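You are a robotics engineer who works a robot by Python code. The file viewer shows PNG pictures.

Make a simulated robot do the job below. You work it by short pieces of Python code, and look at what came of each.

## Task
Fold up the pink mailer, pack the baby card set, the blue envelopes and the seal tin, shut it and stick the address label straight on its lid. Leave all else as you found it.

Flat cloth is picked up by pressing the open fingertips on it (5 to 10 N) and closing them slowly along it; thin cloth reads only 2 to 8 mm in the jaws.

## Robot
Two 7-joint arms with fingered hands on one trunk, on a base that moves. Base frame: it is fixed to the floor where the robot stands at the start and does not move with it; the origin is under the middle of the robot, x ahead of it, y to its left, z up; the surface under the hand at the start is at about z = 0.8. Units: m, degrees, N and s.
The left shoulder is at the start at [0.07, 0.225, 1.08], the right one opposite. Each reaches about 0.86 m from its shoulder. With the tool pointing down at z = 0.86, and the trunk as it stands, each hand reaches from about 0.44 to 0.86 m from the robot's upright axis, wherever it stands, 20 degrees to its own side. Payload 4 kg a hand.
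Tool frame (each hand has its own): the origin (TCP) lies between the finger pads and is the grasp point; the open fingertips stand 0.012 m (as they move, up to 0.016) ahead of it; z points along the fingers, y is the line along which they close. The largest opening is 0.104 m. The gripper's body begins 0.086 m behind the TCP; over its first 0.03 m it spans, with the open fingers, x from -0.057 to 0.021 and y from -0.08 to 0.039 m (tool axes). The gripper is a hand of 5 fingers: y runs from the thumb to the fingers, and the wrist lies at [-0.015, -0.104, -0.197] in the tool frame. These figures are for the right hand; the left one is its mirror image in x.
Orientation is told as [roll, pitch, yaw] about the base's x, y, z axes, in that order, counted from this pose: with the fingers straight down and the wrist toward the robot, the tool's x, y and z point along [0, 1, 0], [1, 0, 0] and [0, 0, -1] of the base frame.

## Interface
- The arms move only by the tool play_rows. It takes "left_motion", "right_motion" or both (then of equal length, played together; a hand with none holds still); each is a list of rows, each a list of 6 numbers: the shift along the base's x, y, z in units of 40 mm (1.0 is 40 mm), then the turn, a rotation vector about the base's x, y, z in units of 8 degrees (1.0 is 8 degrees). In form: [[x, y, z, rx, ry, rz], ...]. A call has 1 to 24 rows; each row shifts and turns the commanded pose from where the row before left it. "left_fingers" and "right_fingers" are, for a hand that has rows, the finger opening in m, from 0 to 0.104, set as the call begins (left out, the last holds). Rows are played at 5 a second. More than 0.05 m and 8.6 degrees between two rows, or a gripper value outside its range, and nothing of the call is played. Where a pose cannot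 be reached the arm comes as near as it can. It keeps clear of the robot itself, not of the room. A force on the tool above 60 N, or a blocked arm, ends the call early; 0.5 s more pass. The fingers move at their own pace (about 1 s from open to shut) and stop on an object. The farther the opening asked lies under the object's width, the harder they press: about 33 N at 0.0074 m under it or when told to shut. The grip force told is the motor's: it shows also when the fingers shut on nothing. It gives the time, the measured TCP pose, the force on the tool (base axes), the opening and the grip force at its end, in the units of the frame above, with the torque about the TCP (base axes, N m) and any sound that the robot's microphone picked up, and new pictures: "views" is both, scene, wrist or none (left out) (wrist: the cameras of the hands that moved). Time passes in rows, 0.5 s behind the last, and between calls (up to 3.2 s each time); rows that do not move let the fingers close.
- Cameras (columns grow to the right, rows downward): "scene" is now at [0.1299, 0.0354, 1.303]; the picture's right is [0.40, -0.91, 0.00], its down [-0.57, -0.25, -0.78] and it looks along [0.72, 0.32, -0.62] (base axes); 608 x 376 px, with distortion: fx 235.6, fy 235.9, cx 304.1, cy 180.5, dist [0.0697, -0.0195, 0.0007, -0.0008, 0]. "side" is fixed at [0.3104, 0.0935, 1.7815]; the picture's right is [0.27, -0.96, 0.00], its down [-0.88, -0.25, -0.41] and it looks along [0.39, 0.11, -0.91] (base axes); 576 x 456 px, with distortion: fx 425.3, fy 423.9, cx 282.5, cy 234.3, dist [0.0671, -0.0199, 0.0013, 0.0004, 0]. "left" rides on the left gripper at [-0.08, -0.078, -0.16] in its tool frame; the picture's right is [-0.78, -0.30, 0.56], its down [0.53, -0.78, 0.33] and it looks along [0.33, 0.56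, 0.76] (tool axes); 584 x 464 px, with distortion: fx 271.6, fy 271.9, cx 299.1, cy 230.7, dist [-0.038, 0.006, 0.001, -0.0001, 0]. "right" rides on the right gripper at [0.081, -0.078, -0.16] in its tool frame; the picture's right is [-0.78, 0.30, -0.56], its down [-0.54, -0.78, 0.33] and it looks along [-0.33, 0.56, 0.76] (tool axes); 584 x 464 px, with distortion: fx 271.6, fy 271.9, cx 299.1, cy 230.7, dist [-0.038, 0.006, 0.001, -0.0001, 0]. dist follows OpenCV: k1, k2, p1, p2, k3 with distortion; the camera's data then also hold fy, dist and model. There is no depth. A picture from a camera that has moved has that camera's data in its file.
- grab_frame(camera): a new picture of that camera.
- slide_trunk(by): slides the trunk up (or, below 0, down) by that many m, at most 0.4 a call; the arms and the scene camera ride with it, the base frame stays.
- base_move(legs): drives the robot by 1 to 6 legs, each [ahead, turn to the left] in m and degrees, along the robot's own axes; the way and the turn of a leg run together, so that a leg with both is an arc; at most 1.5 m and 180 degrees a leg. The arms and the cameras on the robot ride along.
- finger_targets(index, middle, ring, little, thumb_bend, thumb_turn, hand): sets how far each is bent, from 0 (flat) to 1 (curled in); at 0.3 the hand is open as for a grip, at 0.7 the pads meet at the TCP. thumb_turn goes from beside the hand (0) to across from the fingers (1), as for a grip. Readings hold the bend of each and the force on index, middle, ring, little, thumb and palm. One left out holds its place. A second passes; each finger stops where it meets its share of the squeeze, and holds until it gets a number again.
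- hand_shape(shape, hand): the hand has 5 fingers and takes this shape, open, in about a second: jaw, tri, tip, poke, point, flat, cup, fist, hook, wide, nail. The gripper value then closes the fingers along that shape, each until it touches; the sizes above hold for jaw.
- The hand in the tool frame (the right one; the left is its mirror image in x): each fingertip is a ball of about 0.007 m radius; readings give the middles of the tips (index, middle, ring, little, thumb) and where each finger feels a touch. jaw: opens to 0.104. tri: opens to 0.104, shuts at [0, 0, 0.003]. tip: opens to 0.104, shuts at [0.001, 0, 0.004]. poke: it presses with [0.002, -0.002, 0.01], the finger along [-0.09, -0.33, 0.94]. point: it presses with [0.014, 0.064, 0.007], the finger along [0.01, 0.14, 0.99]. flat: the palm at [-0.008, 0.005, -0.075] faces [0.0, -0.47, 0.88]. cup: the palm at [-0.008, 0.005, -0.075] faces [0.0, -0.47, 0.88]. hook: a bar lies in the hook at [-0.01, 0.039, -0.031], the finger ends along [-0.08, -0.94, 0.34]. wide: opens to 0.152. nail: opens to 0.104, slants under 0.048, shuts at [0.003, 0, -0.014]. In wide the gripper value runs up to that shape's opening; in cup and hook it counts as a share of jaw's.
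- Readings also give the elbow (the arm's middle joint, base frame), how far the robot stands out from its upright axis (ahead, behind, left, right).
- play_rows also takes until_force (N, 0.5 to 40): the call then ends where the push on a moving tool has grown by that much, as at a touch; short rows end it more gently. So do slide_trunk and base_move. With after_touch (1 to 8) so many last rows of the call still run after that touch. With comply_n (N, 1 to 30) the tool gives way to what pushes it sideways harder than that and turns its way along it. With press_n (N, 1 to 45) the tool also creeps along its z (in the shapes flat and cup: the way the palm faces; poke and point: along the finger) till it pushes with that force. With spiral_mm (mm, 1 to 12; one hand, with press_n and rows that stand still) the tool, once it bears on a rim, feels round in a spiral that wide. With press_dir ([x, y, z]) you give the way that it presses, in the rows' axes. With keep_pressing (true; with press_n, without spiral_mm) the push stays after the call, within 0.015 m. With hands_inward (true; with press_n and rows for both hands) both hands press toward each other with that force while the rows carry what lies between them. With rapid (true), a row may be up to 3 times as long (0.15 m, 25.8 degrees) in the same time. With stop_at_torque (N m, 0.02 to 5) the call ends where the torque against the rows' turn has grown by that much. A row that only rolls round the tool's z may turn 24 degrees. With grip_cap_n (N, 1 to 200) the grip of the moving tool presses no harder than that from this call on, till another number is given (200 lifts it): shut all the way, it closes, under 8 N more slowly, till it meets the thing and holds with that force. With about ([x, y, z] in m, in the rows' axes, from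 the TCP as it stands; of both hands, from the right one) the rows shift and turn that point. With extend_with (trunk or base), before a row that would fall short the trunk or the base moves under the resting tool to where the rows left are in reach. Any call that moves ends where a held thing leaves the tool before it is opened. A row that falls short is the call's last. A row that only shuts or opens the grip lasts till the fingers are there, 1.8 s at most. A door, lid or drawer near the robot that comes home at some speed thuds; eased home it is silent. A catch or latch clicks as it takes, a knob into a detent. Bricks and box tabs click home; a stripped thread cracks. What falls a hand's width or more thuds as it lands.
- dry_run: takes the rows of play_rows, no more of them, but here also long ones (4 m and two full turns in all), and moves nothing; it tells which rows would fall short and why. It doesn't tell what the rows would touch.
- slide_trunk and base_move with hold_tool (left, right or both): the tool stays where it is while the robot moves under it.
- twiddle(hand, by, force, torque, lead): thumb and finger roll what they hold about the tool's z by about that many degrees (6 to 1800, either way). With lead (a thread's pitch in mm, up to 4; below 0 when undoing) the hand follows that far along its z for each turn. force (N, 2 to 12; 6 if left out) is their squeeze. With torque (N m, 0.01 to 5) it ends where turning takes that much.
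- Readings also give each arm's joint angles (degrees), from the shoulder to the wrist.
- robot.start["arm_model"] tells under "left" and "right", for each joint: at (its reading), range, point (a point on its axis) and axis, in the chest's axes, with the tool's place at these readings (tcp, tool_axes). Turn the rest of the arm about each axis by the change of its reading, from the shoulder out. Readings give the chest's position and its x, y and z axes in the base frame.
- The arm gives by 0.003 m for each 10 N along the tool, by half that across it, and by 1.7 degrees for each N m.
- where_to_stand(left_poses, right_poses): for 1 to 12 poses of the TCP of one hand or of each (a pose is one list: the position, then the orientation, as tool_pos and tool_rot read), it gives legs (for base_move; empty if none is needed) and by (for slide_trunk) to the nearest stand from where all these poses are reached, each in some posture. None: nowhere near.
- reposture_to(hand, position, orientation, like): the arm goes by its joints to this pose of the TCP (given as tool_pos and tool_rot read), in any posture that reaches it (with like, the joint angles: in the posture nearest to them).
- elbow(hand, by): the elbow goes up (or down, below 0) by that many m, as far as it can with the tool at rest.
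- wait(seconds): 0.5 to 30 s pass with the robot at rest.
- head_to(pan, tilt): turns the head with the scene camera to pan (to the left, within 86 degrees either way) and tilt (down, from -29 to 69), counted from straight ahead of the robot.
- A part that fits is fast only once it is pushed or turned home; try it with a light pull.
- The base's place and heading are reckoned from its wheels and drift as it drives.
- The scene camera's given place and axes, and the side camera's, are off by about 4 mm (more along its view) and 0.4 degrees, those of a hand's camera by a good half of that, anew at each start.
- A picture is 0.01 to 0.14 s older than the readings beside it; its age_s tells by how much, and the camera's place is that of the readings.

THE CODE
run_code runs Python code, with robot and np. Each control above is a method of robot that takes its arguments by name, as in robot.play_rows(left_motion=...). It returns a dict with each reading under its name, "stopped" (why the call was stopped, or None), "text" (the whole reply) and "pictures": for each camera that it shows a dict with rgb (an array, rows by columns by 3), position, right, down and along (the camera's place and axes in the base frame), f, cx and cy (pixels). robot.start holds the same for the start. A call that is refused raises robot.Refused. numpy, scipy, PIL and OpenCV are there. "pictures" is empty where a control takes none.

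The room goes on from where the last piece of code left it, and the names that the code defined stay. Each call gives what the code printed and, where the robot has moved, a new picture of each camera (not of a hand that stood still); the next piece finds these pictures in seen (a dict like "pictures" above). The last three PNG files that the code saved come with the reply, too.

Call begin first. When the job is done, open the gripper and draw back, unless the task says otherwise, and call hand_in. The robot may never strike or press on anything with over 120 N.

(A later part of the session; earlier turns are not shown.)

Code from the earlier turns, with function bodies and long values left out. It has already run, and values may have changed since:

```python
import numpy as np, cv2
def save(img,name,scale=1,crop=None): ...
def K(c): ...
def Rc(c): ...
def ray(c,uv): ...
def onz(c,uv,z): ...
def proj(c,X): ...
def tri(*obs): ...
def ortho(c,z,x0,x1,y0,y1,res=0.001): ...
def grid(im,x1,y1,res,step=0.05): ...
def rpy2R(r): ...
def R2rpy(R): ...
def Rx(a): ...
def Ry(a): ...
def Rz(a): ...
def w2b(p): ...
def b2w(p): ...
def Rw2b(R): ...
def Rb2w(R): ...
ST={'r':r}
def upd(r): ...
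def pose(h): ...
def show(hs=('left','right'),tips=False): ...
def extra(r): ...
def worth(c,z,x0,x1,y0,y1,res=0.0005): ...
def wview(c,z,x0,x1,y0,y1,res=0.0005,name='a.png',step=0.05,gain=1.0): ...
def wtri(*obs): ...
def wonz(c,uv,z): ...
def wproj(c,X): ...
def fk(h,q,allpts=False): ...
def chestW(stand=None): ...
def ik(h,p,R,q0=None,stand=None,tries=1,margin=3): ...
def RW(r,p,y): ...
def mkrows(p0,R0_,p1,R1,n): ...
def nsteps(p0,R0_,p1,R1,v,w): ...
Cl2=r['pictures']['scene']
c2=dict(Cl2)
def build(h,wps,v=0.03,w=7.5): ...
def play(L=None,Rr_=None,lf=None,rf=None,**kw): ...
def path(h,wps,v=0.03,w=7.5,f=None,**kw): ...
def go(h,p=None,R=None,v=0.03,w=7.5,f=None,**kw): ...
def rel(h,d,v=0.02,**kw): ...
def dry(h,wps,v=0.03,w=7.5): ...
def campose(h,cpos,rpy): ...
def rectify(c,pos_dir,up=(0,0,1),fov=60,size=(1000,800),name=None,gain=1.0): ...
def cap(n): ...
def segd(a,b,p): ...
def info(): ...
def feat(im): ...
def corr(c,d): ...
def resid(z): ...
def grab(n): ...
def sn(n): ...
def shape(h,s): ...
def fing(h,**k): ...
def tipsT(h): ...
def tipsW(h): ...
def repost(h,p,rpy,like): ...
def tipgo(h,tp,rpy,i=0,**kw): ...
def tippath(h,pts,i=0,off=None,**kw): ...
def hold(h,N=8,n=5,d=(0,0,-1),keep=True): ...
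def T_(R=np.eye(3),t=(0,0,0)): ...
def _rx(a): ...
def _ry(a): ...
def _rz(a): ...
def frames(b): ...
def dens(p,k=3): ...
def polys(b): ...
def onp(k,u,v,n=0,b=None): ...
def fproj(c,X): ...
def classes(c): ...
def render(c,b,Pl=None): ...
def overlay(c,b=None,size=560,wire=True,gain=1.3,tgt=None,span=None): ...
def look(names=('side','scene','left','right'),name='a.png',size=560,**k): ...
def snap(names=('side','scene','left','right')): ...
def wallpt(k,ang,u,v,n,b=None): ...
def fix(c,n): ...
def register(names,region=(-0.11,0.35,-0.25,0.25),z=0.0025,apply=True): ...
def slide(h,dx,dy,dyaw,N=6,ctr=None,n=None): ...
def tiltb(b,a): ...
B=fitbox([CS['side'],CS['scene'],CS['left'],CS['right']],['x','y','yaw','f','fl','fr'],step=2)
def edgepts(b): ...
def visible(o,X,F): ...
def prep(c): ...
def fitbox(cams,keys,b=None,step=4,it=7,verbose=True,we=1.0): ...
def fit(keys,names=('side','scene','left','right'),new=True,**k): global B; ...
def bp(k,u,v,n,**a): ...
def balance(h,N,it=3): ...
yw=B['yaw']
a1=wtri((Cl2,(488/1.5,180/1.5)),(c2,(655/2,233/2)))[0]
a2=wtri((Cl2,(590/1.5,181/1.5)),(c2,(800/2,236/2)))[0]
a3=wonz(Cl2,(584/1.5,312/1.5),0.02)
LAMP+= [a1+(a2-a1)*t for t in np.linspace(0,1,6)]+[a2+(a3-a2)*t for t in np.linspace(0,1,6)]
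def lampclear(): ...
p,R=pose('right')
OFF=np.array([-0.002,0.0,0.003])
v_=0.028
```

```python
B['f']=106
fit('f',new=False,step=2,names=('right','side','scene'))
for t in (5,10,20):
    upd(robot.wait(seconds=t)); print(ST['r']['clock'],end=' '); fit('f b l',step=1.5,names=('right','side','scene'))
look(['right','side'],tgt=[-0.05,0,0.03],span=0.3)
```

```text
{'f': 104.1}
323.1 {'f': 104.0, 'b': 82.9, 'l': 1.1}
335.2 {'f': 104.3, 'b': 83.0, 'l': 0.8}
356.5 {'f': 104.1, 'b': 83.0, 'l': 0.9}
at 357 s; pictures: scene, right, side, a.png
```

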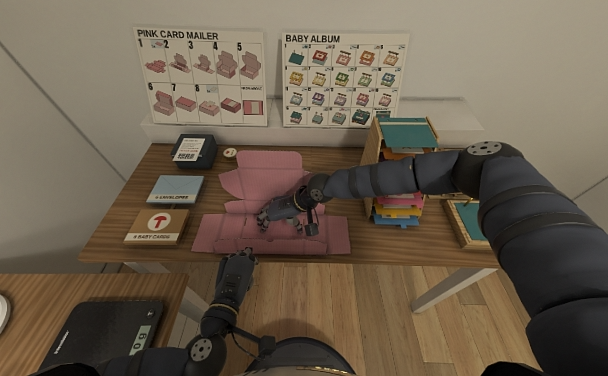

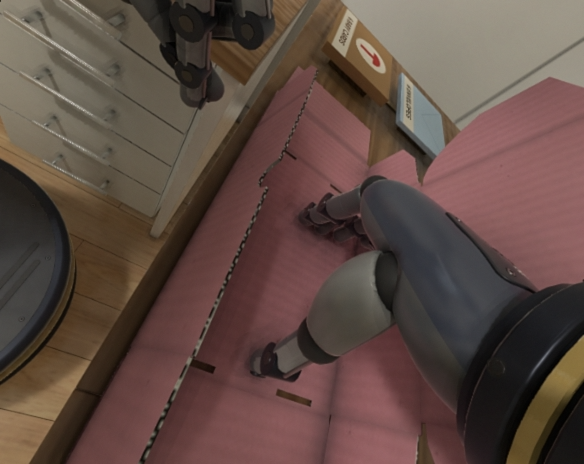

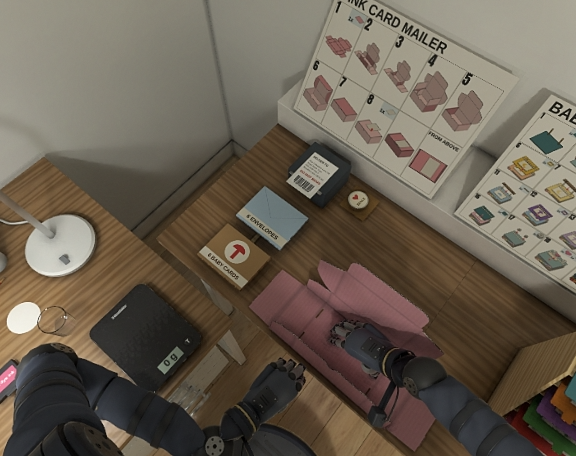

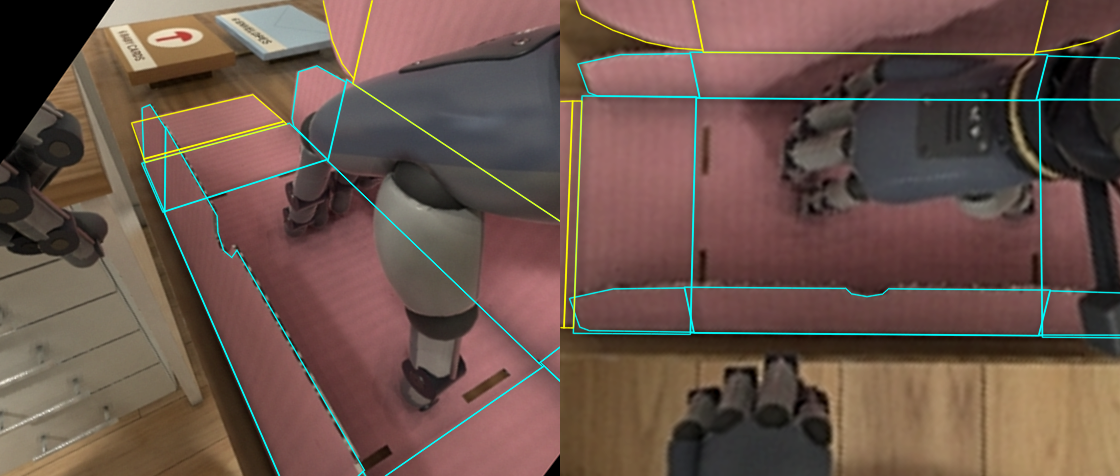

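```python
B['b']=83; B['l']=1
go('left',[-0.12,0.07,0.10],[0,-15,-10],f=0.035); upd(robot.wait(seconds=0.5)); print(tipsT('left'))
v_=0.075
tippath('left',[(bp('f',-0.08,v_,0.012),[0,-12,-8]),(bp('f',-0.048,v_,0.012),[0,-12,-8])],v=0.012)
def pullf(a,t):
    tippath('left',[(wallpt('f',x,-0.048,v_,0.008),[0,-12-(95-x)*0.4,-8],3) for x in (95,(95+a)/2,a)]); upd(robot.wait(seconds=t)); show(['left'])
    B['f']=a; fit('f',step=2,names=('right','side','left'))
    tippath('left',[(wallpt('f',104,-0.048,v_,0.008),[0,-12,-8],4)]); upd(robot.wait(seconds=1))
    B['f']=96; fit('f',step=3,names=('right','side','left'))
pullf(68,3); look(['right','side'],tgt=[-0.05,0,0.03],span=0.3)
```

```text
[[-0.0002  0.0233  0.0039]
 [ 0.0092 -0.0039 -0.0477]
 [ 0.0243 -0.007  -0.0565]
 [ 0.0365 -0.0076 -0.0618]
 [ 0.0006 -0.0249  0.003 ]]
left p [-0.1305  0.0614  0.0444] rpy [ -0.2 -22.8  -7.9] F [ 0.6  0.1 -0.6] w 0.0369 g 0.0 tip ff [0.4, 0.0, 0.0, 0.0, 0.0, 0.0] q [4.0, 55.6, -66.3, 133.0, -36.6, -62.9, 83.9]
  >> left_mean force: [0.67, -0.24, 0.03]
  >> left_touch: [[-0.0003, 0.0184, 0.0035], -, -, -, -]
  >> right_mean force: [-0.85, -0.63, 10.46]
  >> right_still pressing with: 10
  >> right_touch: [-, [-0.008, 0.06, 0.0123], -, -, [0.0041, -0.0619, 0.0082]]
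{'f': 71.5}
{'f': 84.1}
at 370 s; pictures: scene, left, side, a.png
```

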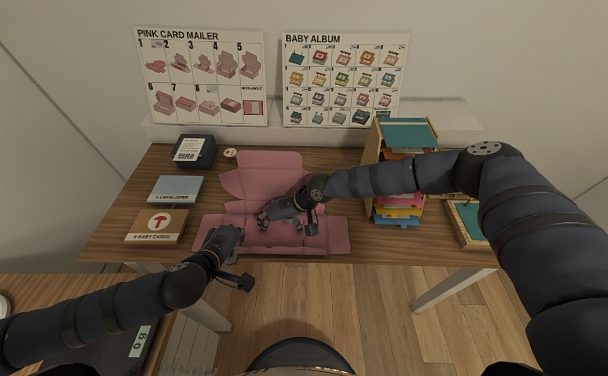

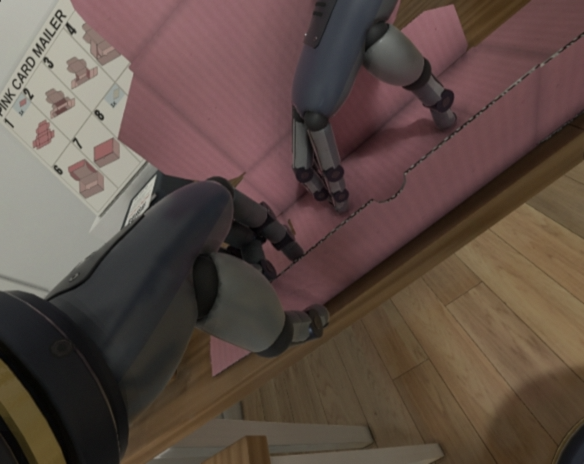

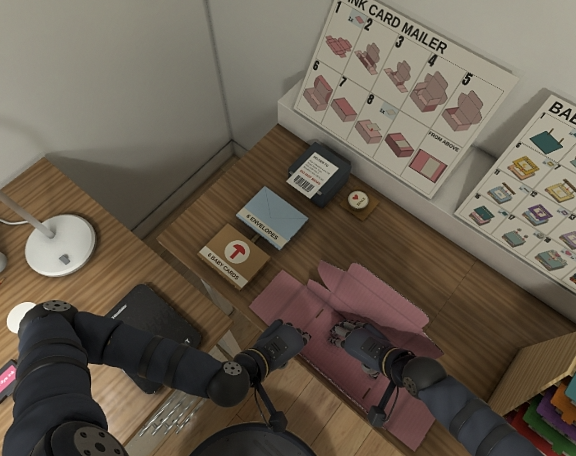

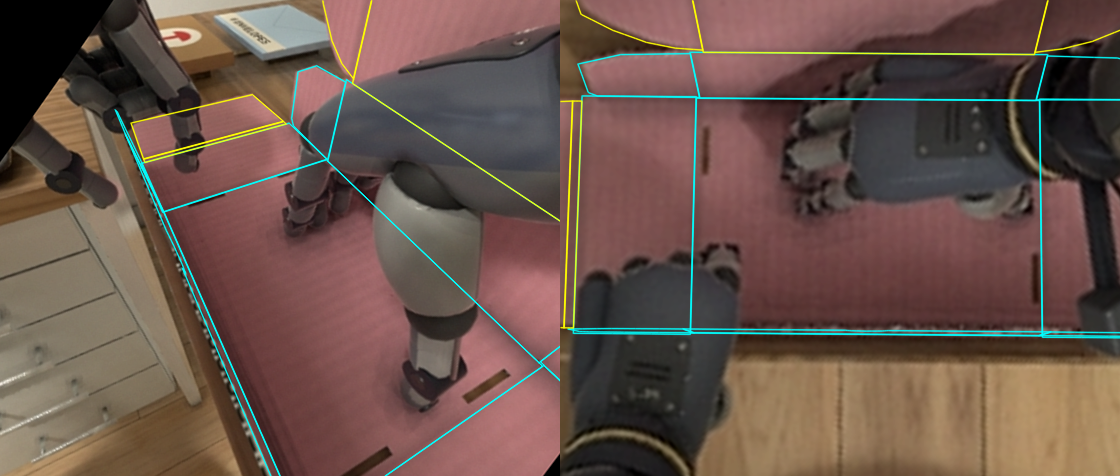

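```python
def pushf(a,t):
    tippath('left',[(wallpt('f',x,-0.048,v_+0.003,-0.008),[0,-14,-8],3) for x in (84,(84+a)/2,a)],i=4); upd(robot.wait(seconds=t)); show(['left'])
    B['f']=a; fit('f',step=2,names=('right','side','left'))
    tippath('left',[(wallpt('f',75,-0.048,v_,-0.008),[0,-14,-8],6)],i=4); upd(robot.wait(seconds=1))
    B['f']=93; fit('f',step=2,names=('right','side','left'))
pushf(119,4); look(['right','side'],tgt=[-0.05,0,0.03],span=0.3)
```

```text
left p [-0.0575  0.0601  0.0568] rpy [  0.1 -14.   -8. ] F [-0.8 -0.  -0.3] w 0.0351 g 0.1 tip ff [0.0, 0.0, 0.0, 0.0, 0.8, 0.0] q [19.7, 51.4, -62.2, 128.1, -7.0, -64.7, 69.6]
  >> left_mean force: [-0.89, 0.48, 0.17]
  >> left_touch: [-, -, -, -, [0.0012, -0.0208, 0.0079]]
  >> right_mean force: [-0.18, -0.76, 10.19]
  >> right_still pressing with: 10
  >> right_touch: [-, [-0.009, 0.0594, 0.0108], -, -, [0.0035, -0.062, 0.008]]
{'f': 116.5}
{'f': 94.2}
at 379 s; pictures: scene, left, side, a.png
```

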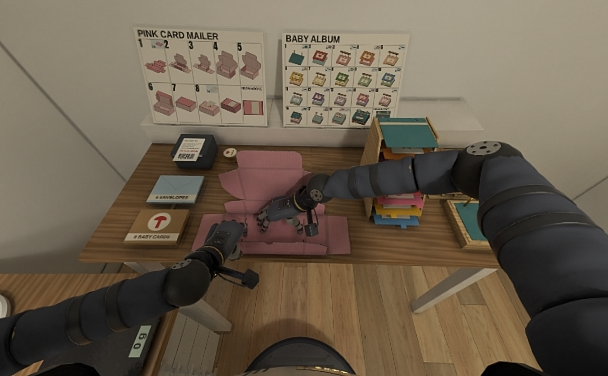

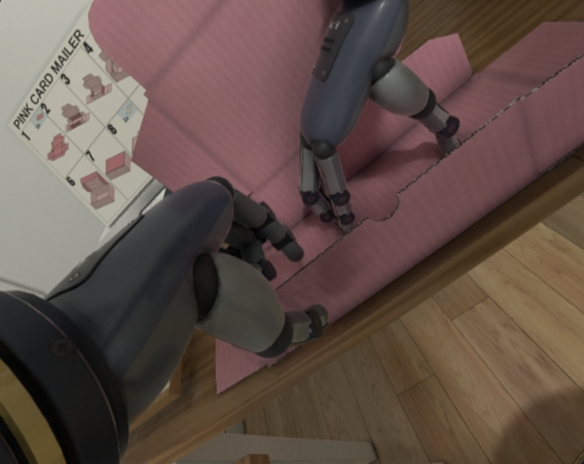

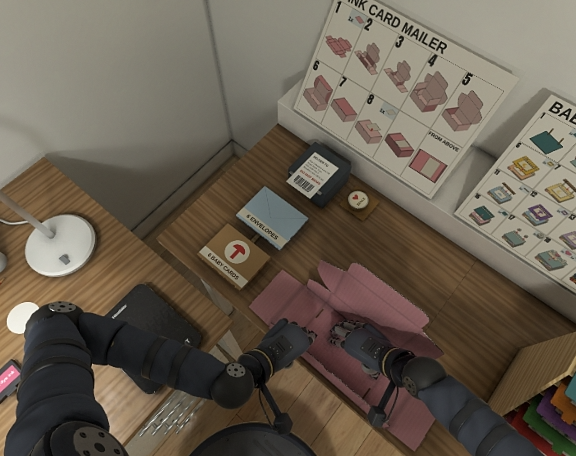

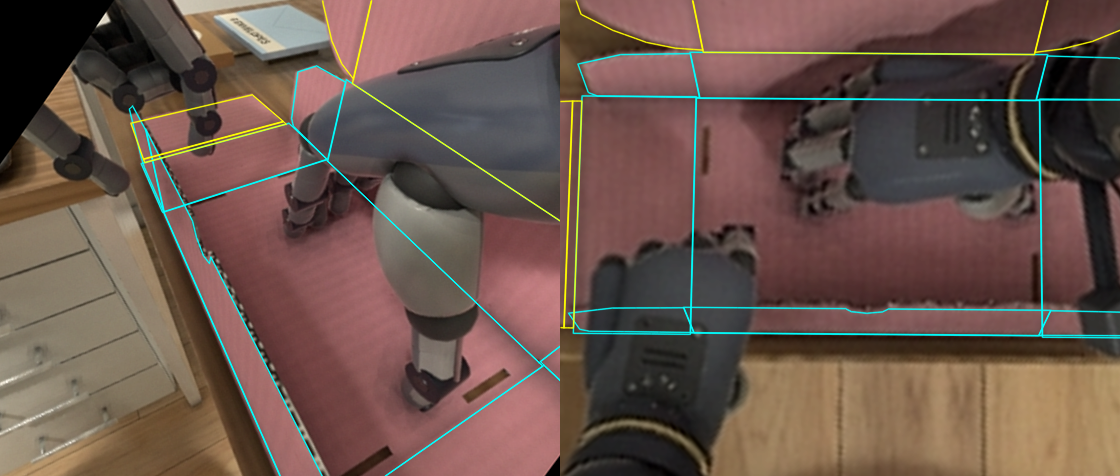

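```python
pullf(73,3); B['f']=90; fit('f',step=1,new=False,names=('right','side','left')); look(['right','side'],tgt=[-0.05,0,0.03],span=0.3)
```

```text
left p [-0.128   0.0648  0.0457] rpy [ -0.1 -20.8  -8.1] F [ 0.5  0.3 -0.6] w 0.0358 g 0.0 tip ff [0.2, 0.1, 0.0, 0.1, 0.1, 0.0] q [5.4, 56.2, -65.5, 133.8, -32.0, -63.2, 81.8]
  >> left_mean force: [0.16, -0.14, -0.05]
  >> right_mean force: [-0.77, -0.22, 9.98]
  >> right_still pressing with: 10
  >> right_touch: [-, [-0.0091, 0.0594, 0.0107], -, -, [0.0039, -0.062, 0.008]]
{'f': 76.3}
{'f': 121.3}
{'f': 84.6}
at 386 s; pictures: scene, left, side, a.png
```

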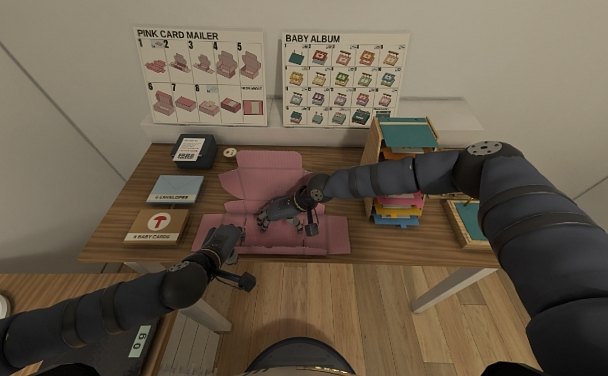

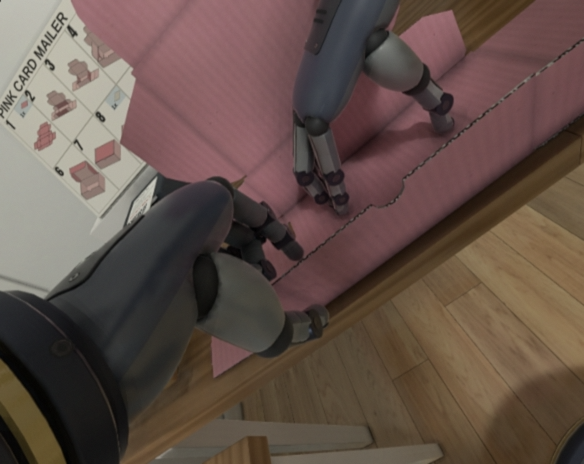

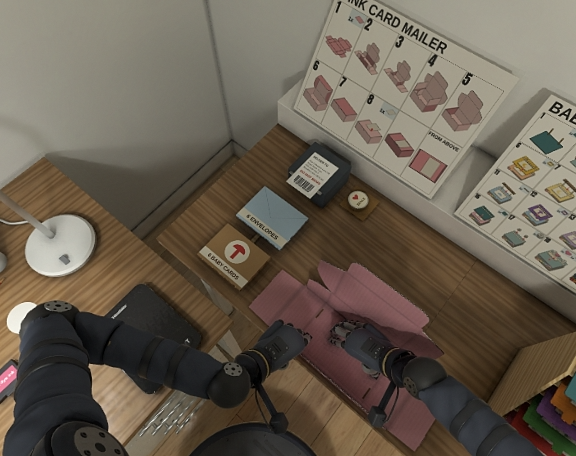

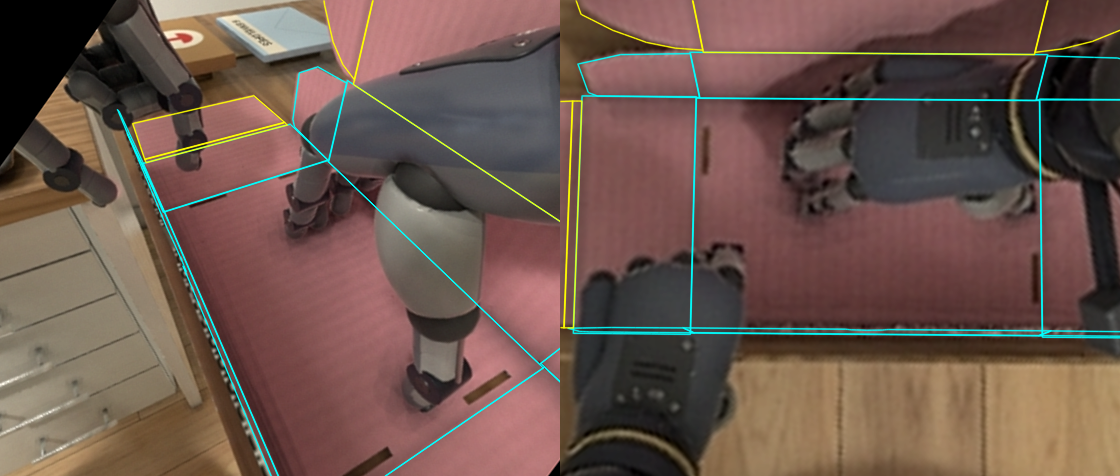

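```python
pushf(113,3); look(['right','side'],tgt=[-0.05,0,0.03],span=0.3)
```

```text
left p [-0.0603  0.0625  0.0582] rpy [  0.1 -13.7  -7.6] F [-0.6 -0.7  0.4] w 0.0364 g 0.0 tip ff [0.1, 0.1, 0.0, 0.0, 0.6, 0.0] q [19.5, 51.6, -62.2, 128.5, -6.6, -65.3, 69.9]
  >> left_mean force: [-0.63, 0.12, 0.16]
  >> left_touch: [-, -, -, -, [0.0005, -0.0201, 0.0072]]
  >> right_mean force: [0.07, -0.45, 10.13]
  >> right_still pressing with: 10
  >> right_touch: [-, [-0.0087, 0.0594, 0.0122], -, -, [0.0036, -0.0625, 0.0077]]
{'f': 113.7}
{'f': 94.5}
at 394 s; pictures: scene, left, side, a.png
```

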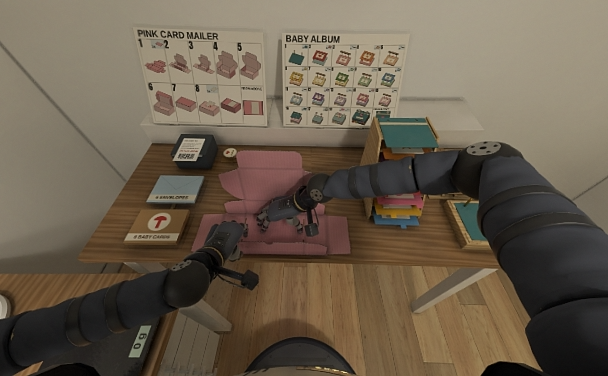

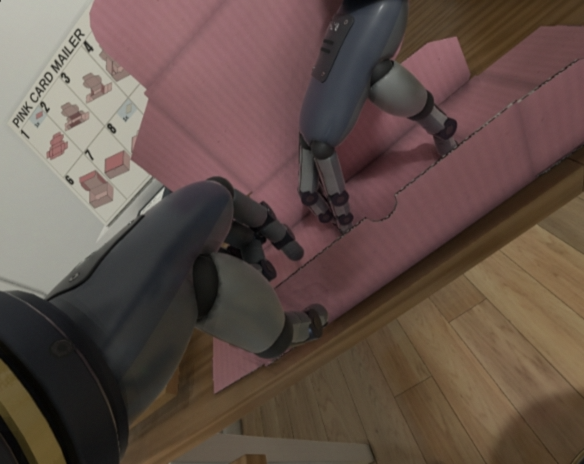

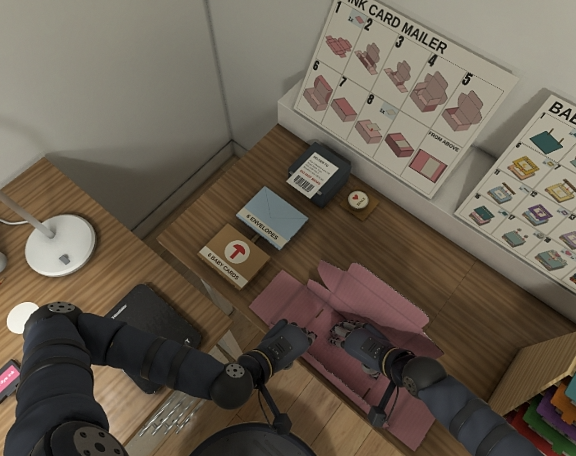

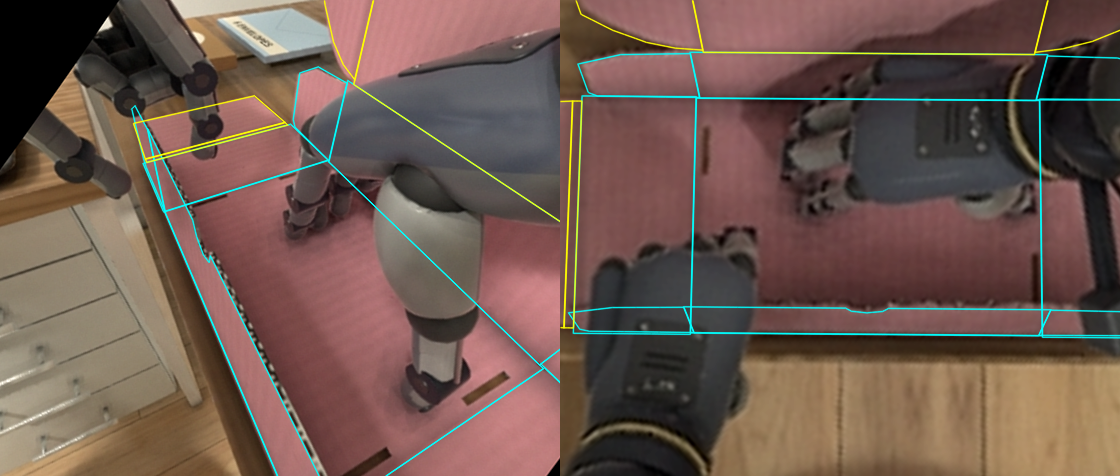

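```python
tippath('left',[(wallpt('f',98,-0.048,v_,0.009),[0,-12,-8],2),(wallpt('f',88,-0.048,v_,0.008),[0,-12,-8],4),(wallpt('f',102,-0.048,v_,0.009),[0,-12,-8],3)])
B['f']=90; fit('f',step=1,names=('right','side','left'))
rel('left',[0.008,0,0.05],v=0.015); go('left',[0.0,0.13,0.24],[0,0,-5]); shape('left','tri'); play(L=[[0.]*6]*3,lf=0.03)
def hold_rflap(N=13):
    p=onp('base',-0.003,-0.19,0); yw=B['yaw']
    go('right',[p[0],p[1]+0.02,0.095],[0,0,30]); shape('right','jaw')
    go('right',[p[0],p[1],0.026],[0,-1.2,5+yw],f=0.088)
    rel('right',[0,0,-0.022],v=0.002,until_force=3); hold('right',N); balance('right',N)
rel('right',[0,0,0.012],v=0.006); rel('right',[-0.02,-0.01,0.075],v=0.02); rel('right',[-0.01,-0.09,0.0])
hold_rflap(); show(); info()
fit('x y yaw b l dl',step=1.5); look()
```

```text
{'f': 88.5}
bal [0.0, 7.2, 0.1, 0.0, 7.7, 0.1] [ 0.2 -1.4  4.5]
left p [-0.002   0.1287  0.2388] rpy [ 0.  -0.1 -5.5] F [-0.4 -0.6  0.1] w 0.0302 g 0.0 tri ff [0.0, 0.0, 0.1, 0.0, 0.0, 0.0] q [49.4, 57.2, -45.3, 127.3, 49.0, -85.9, 50.0]
right p [-0.0354 -0.2046  0.0127] rpy [ 0.2 -1.4  4.5] F [ 0.  -1.4 14.4] w 0.0895 g 0.1 jaw ff [0.0, 7.2, 0.1, 0.0, 7.7, 0.1] q [57.7, 40.0, -100.7, 114.3, 12.9, -69.7, 91.3]
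  >> left_mean force: [-0.05, 0.1, -0.14]
  >> right_mean force: [-0.63, -0.93, 11.73]
  >> right_still pressing with: 13
  >> right_touch: [-, [-0.0101, 0.0516, 0.0123], -, -, [0.0039, -0.0593, 0.0095]]
  >> right joints allow a turn about the tool's z of: [100.0, -70.0]
chest [-0.4918 -0.0999  0.4514] head 0.5 elbows [-0.269  0.397  0.337] [-0.196 -0.52   0.307]
lamp clearance 0.234
{'x': -0.0309, 'y': -0.0167, 'yaw': -0.5, 'b': 83.7, 'l': 0.6, 'dl': 3.6}
at 414 s; pictures: scene, right, left, side, a.png
```

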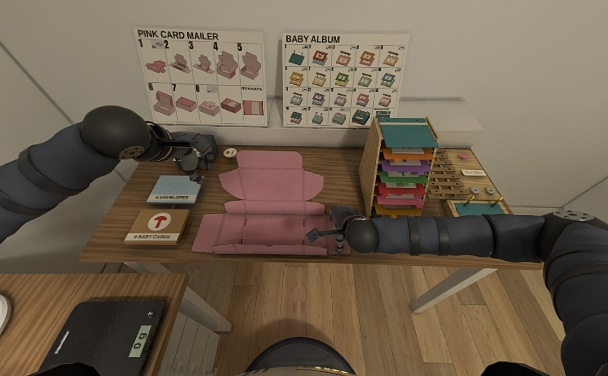

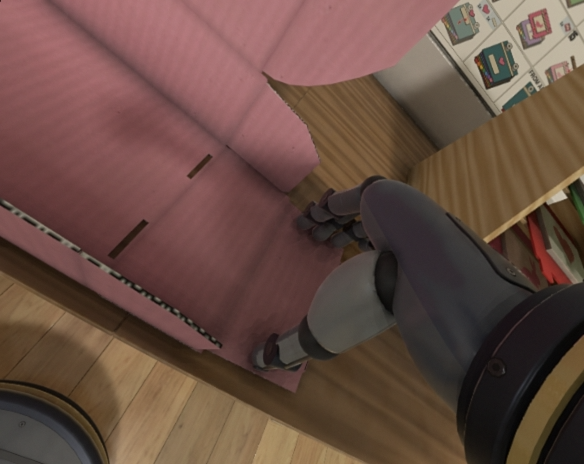

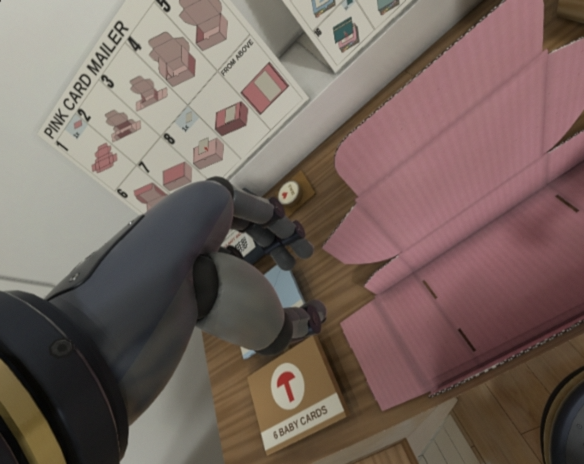

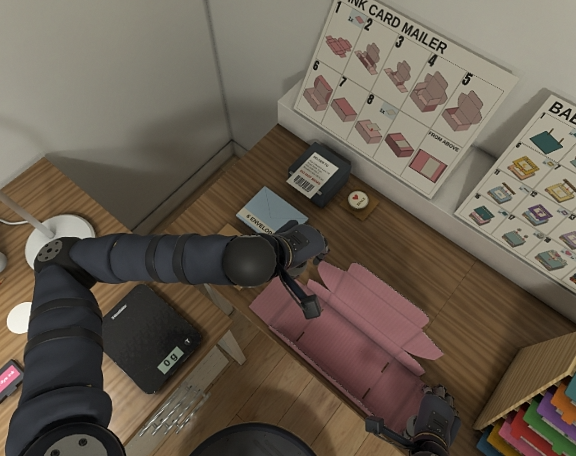

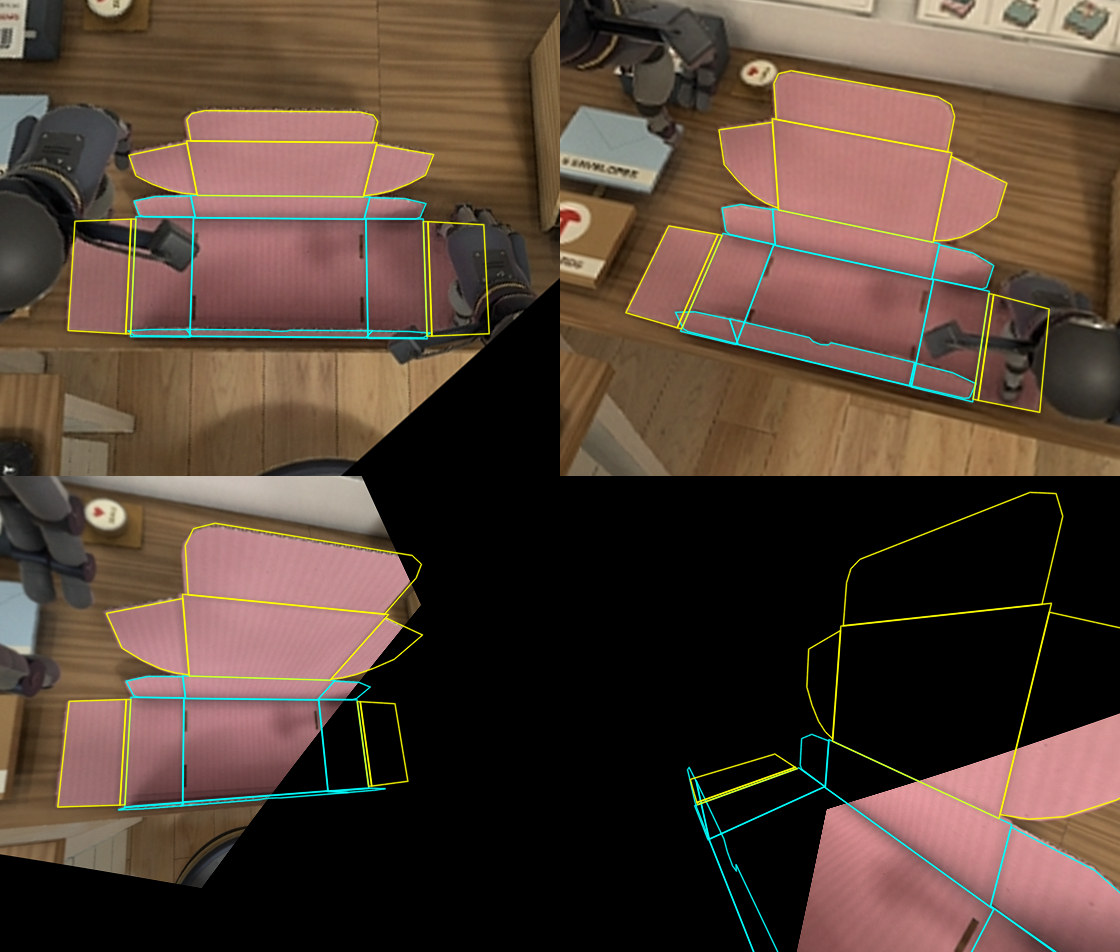

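```python
yw=B['yaw']
def overb(a,t):
    tippath('left',[(bp('dl',u,0.021,n,b=x,l=l_,dl=5),[0,pt,yy],3) for x,l_,u,n,pt,yy in [(90,3,.096,-.009,-3,-1),(102,6,.096,-.009,-7,-4),(112,8,.096,-.009,-9,-8),(a,9,.096,-.009,-11,-12)]])
    upd(robot.wait(seconds=t)); B.update(b=a,l=9,dl=6); fit('b l',step=2,names=('side','scene','right'))
    tippath('left',[(bp('dl',u,0.021,n,b=x,l=l_,dl=3),[0,pt,yy],4) for x,l_,u,n,pt,yy in [(110,6,.096,-.009,-9,-8),(98,3,.096,-.010,-5,-3),(89,1,.096,-.02,0,0)]]); upd(robot.wait(seconds=1))
    B.update(b=90,l=2,dl=3); fit('b l dl',step=2); show(['left'])
tippath('left',[(bp('dl',0.15,0.025,-0.02),[0,0,-1]),(bp('dl',0.097,0.021,-0.02),[0,0,-1])],v=0.015)
overb(122,6); look()
```

```text
{'b': 119.7, 'l': 11.9}
{'b': 93.9, 'l': 1.5, 'dl': 5.4}
left p [0.0344 0.1002 0.1691] rpy [-0.2 -0.2  0. ] F [-0.3  0.5  0.1] w 0.0309 g 0.1 tri ff [0.0, 0.1, 0.0, 0.0, 0.1, 0.0] q [45.3, 47.4, -52.1, 118.2, 34.6, -83.1, 55.2]
  >> left_mean force: [-0.02, 0.03, 0.02]
  >> right_mean force: [-0.49, -0.44, 12.25]
  >> right_still pressing with: 13
  >> right_touch: [-, [-0.0097, 0.0509, 0.0125], -, -, [0.0022, -0.0593, 0.0085]]
at 429 s; pictures: scene, right, left, side, a.png
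```

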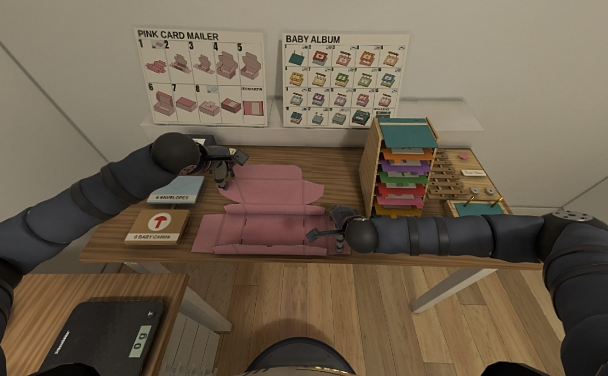

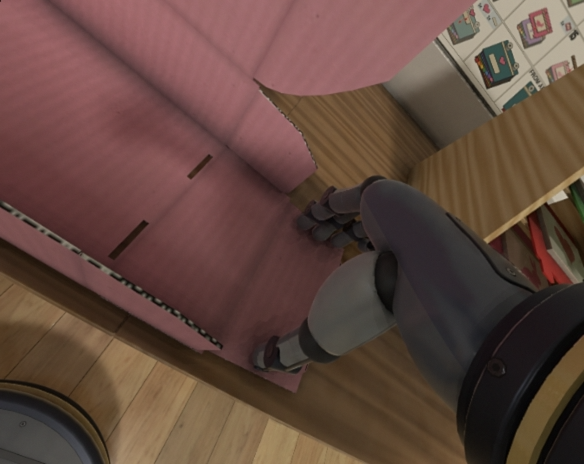

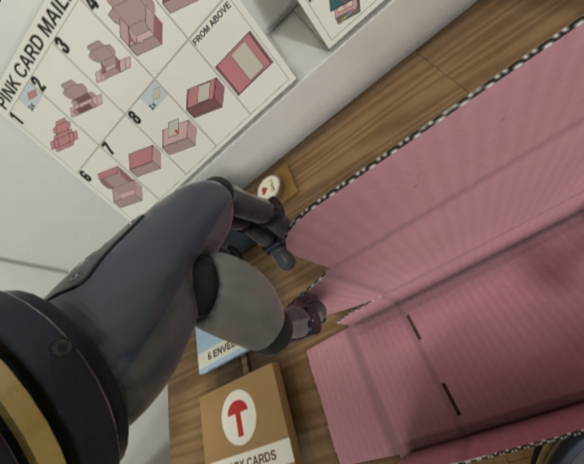

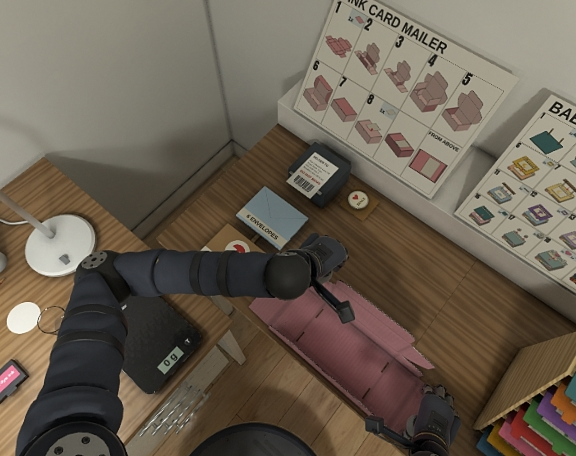

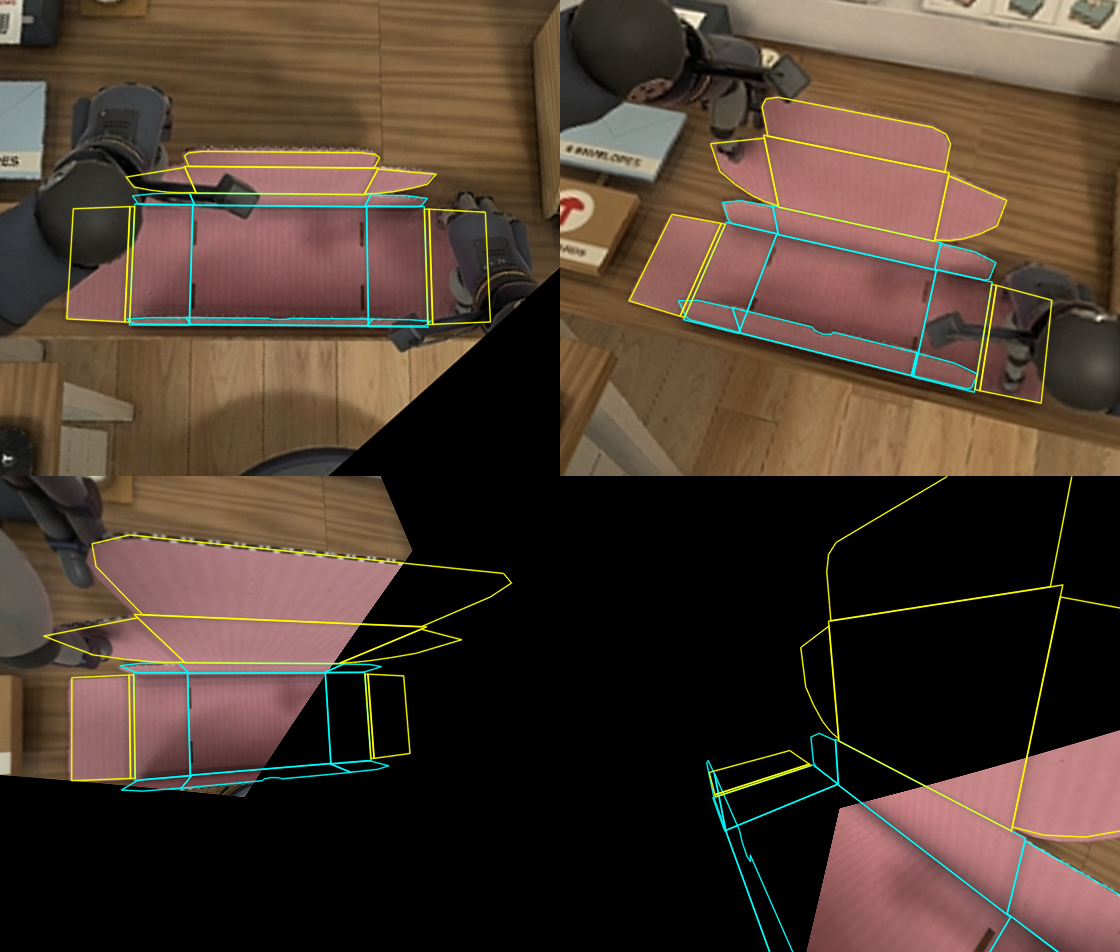

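```python
tippath('left',[(bp('dl',0.097,0.021,0.008,b=x,l=l_,dl=0),[0,0,0],4) for x,l_ in [(89,0),(84,-3)]],i=4); upd(robot.wait(seconds=1))
tippath('left',[(bp('dl',0.097,0.021,0.018,b=88,l=0,dl=0),[0,0,0],4)],i=4)
rel('left',[0.0,0.01,0.05],v=0.012); rel('left',[-0.01,0.09,0.0])
B.update(b=87,l=0,dl=1); fit('b l dl',step=2)
go('left',[0.03,0.21,0.12],[0,-25,-70]); shape('left','tip'); play(L=[[0.]*6]*3,lf=0.0)
rel('right',[0,0,0.012],v=0.006); rel('right',[-0.02,0,0.08],v=0.02)
def hold_rbase(x=-0.006,y=-0.028,N=11):
    yw=B['yaw']; p=onp('base',x,y,0)
    go('right',[p[0]-0.03,p[1]-0.12,0.10],[0,-3,50]); shape('right','wide')
    go('right',[p[0]-0.015,p[1],0.09],[0,-1.6,85+yw],f=0.095);go('right',[p[0],p[1],0.022],[0,-1.6,85+yw],v=0.012)
    rel('right',[0,0,-0.02],v=0.002,until_force=3); hold('right',N); balance('right',N)
hold_rbase(); show(); info(); fit('x y yaw b l dl f',step=1.5); look()
```

```text
{'b': 84.0, 'l': 0.2, 'dl': 3.0}
bal [0.0, 7.0, 0.0, 0.1, 5.4, 0.0] [-0.2 -1.7 84.4]
left p [0.0282 0.2084 0.12  ] rpy [ -0.2 -24.7 -69.8] F [-0.2 -0.2  0.3] w 0.0007 g 33.3 tip ff [0.0, 0.0, 0.1, 0.1, 0.0, 0.1] q [27.7, 58.2, -33.0, 79.8, 124.0, -63.5, -81.7]
right p [-0.036  -0.0441  0.0109] rpy [-0.2 -1.7 84.4] F [-1.7 -2.5 12.5] w 0.0963 g 0.0 wide ff [0.0, 7.0, 0.0, 0.1, 5.4, 0.0] q [78.9, 17.0, -120.2, 87.8, 91.8, -18.6, -17.9]
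  >> left_mean force: [-0.06, 0.05, -0.23]
  >> right_mean force: [-0.93, -0.56, 9.03]
  >> right_still pressing with: 11
  >> right_touch: [-, [-0.0094, 0.0564, 0.0119], -, -, [0.0001, -0.0572, 0.007]]
  >> right joints allow a turn about the tool's z of: [0.0, 0.0]
chest [-0.4905 -0.0996  0.4517] head 0.5 elbows [-0.326  0.404  0.297] [-0.104 -0.402  0.381]
lamp clearance 0.209
{'x': -0.0325, 'y': -0.015, 'yaw': -0.6, 'b': 84.0, 'l': -1.2, 'dl': 3.3, 'f': 89.7}
at 456 s; pictures: scene, right, left, side, a.png
```

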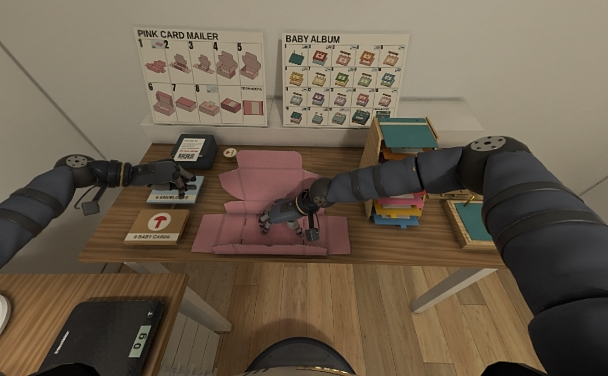

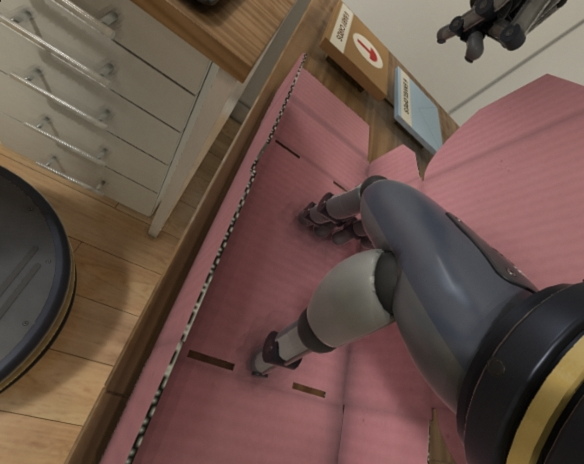

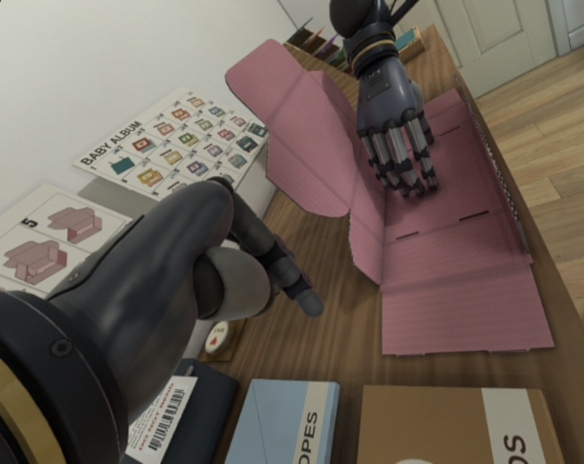

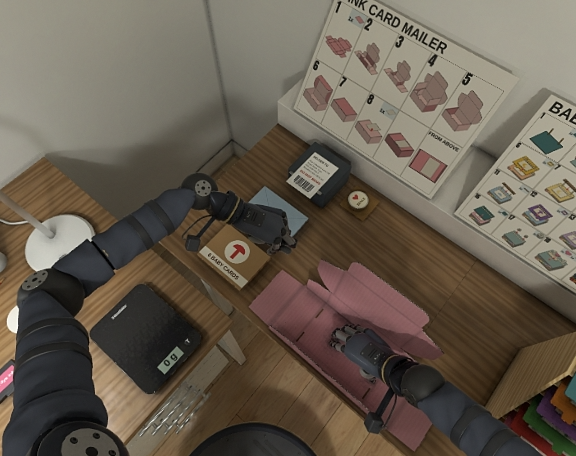

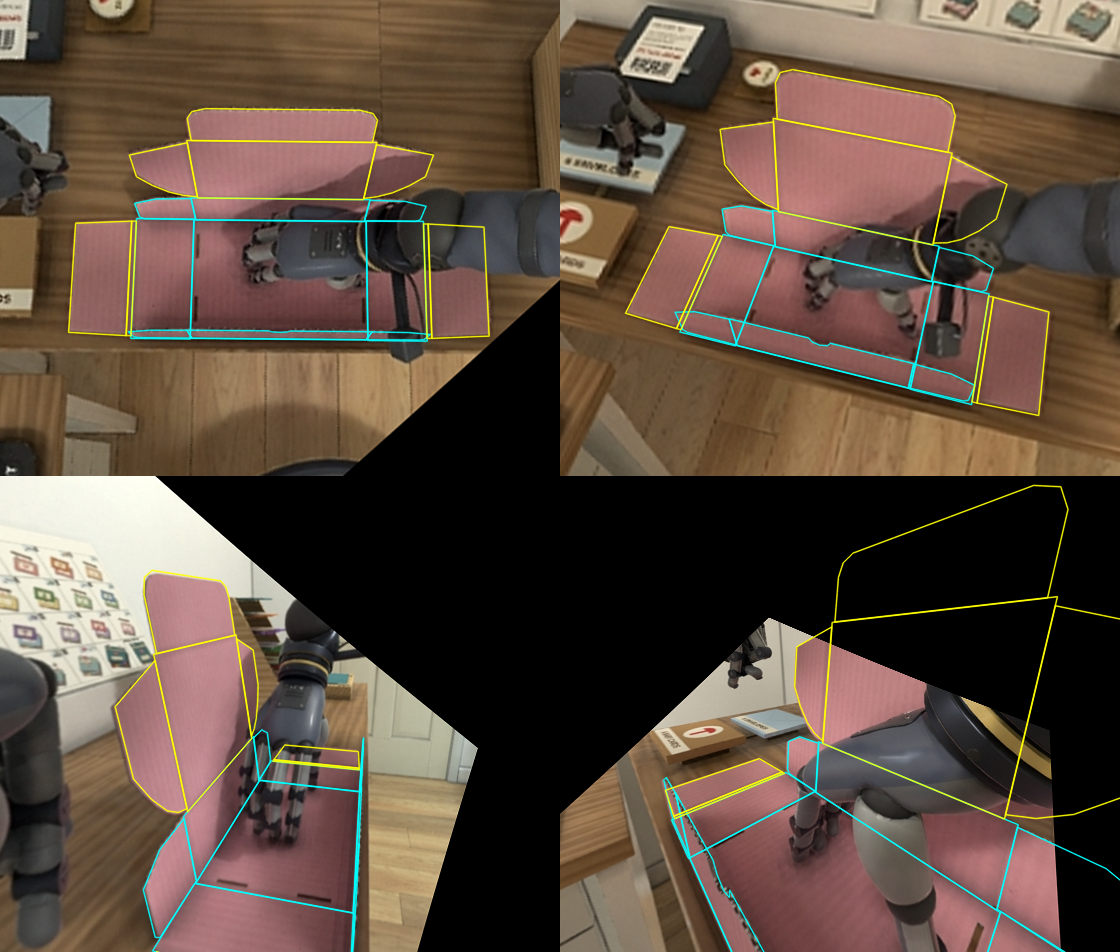

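```python
print(tipsT('left'))
OFF=np.array([0.0,-0.002,0.003]); yw=B['yaw']
def earp(k,a,v=0.045,u=0.022,n=-0.009,**kw):
    return bp(k,u if k[0]=='b' else -u,v if k[1]=='l' else -v,n,**{k:a},**kw)
st=earp('bl',0,0.047,0.024,-0.022); print(st,ik('left',st,RW(0,-35,-80)))
tippath('left',[(st+[0,0.04,0.04],[0,-33,-78]),(st+[0,0.03,0.0],[0,-35,-80]),(st,[0,-35,-80])],off=OFF,v=0.015); show(['left'],True)
tippath('left',[(earp('bl',a,b=bb_),[0,-35,yy],3) for a,yy,bb_ in [(0,-80,85),(15,-77,89),(30,-73,90),(45,-68,90)]],off=OFF); show(['left'],True)
B.update(bl=45,b=90); fit('bl b l',step=3); look(tgt=onp('base',0.03,0.1,0.04),span=0.25)
```

```text
[[-0.0068 -0.0241 -0.0109]
 [ 0.0097  0.0037 -0.0522]
 [ 0.0255 -0.0042 -0.0651]
 [ 0.0373 -0.0053 -0.0713]
 [ 0.0028  0.0168 -0.0079]]
[0.0596 0.1251 0.0243] (np.float64(0.0), array([  35.,   35.,  -37.,   49.,  124.,  -76., -105.]), array([-0.251,  0.305,  0.233]))
left p [0.0596 0.1245 0.0288] rpy [ -0.3 -35.  -80.4] F [ 0.5 -0.4 -0.3] w 0.0008 g 33.1 tip ff [0.0, 0.1, 0.0, 0.0, 0.0, 0.0] q [35.3, 35.2, -37.1, 49.8, 124.3, -76.2, -103.7]
   tips [[0.0485, 0.1491, 0.0239], [0.0649, 0.1527, 0.0736], [0.0782, 0.169, 0.0796], [0.0891, 0.1753, 0.084], [0.0639, 0.1159, 0.0449]]
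  >> right_still pressing with: 11
  >> right_touch: [[0.0054, 0.0496, 0.0123], [-0.0098, 0.0555, 0.0129], -, -, [0.0005, -0.058, 0.0077]]
  >> left joints allow a turn about the tool's z of: [70.0, -60.0]
left p [0.0078 0.1194 0.028 ] rpy [  0.6 -35.  -68.2] F [ 0.1  1.8 -0.3] w 0.0001 g 21.1 tip ff [0.0, 0.0, 0.0, 0.0, 0.1, 0.1] q [14.8, 44.8, -29.6, 78.0, 126.4, -54.1, -95.9]
   tips [[-0.0053, 0.1352, 0.0223], [0.0054, 0.1483, 0.0733], [0.0154, 0.1681, 0.0805], [0.0241, 0.1749, 0.0842], [0.0139, 0.1128, 0.0403]]
  >> right_still pressing with: 11
  >> right_touch: [-, [-0.0103, 0.0555, 0.0107], -, -, [0.0012, -0.0588, 0.0078]]
  >> left joints allow a turn about the tool's z of: [110.0, -50.0]
{'bl': 39.8, 'b': 92.9, 'l': -0.8}
at 462 s; pictures: scene, right, left, side, a.png
```

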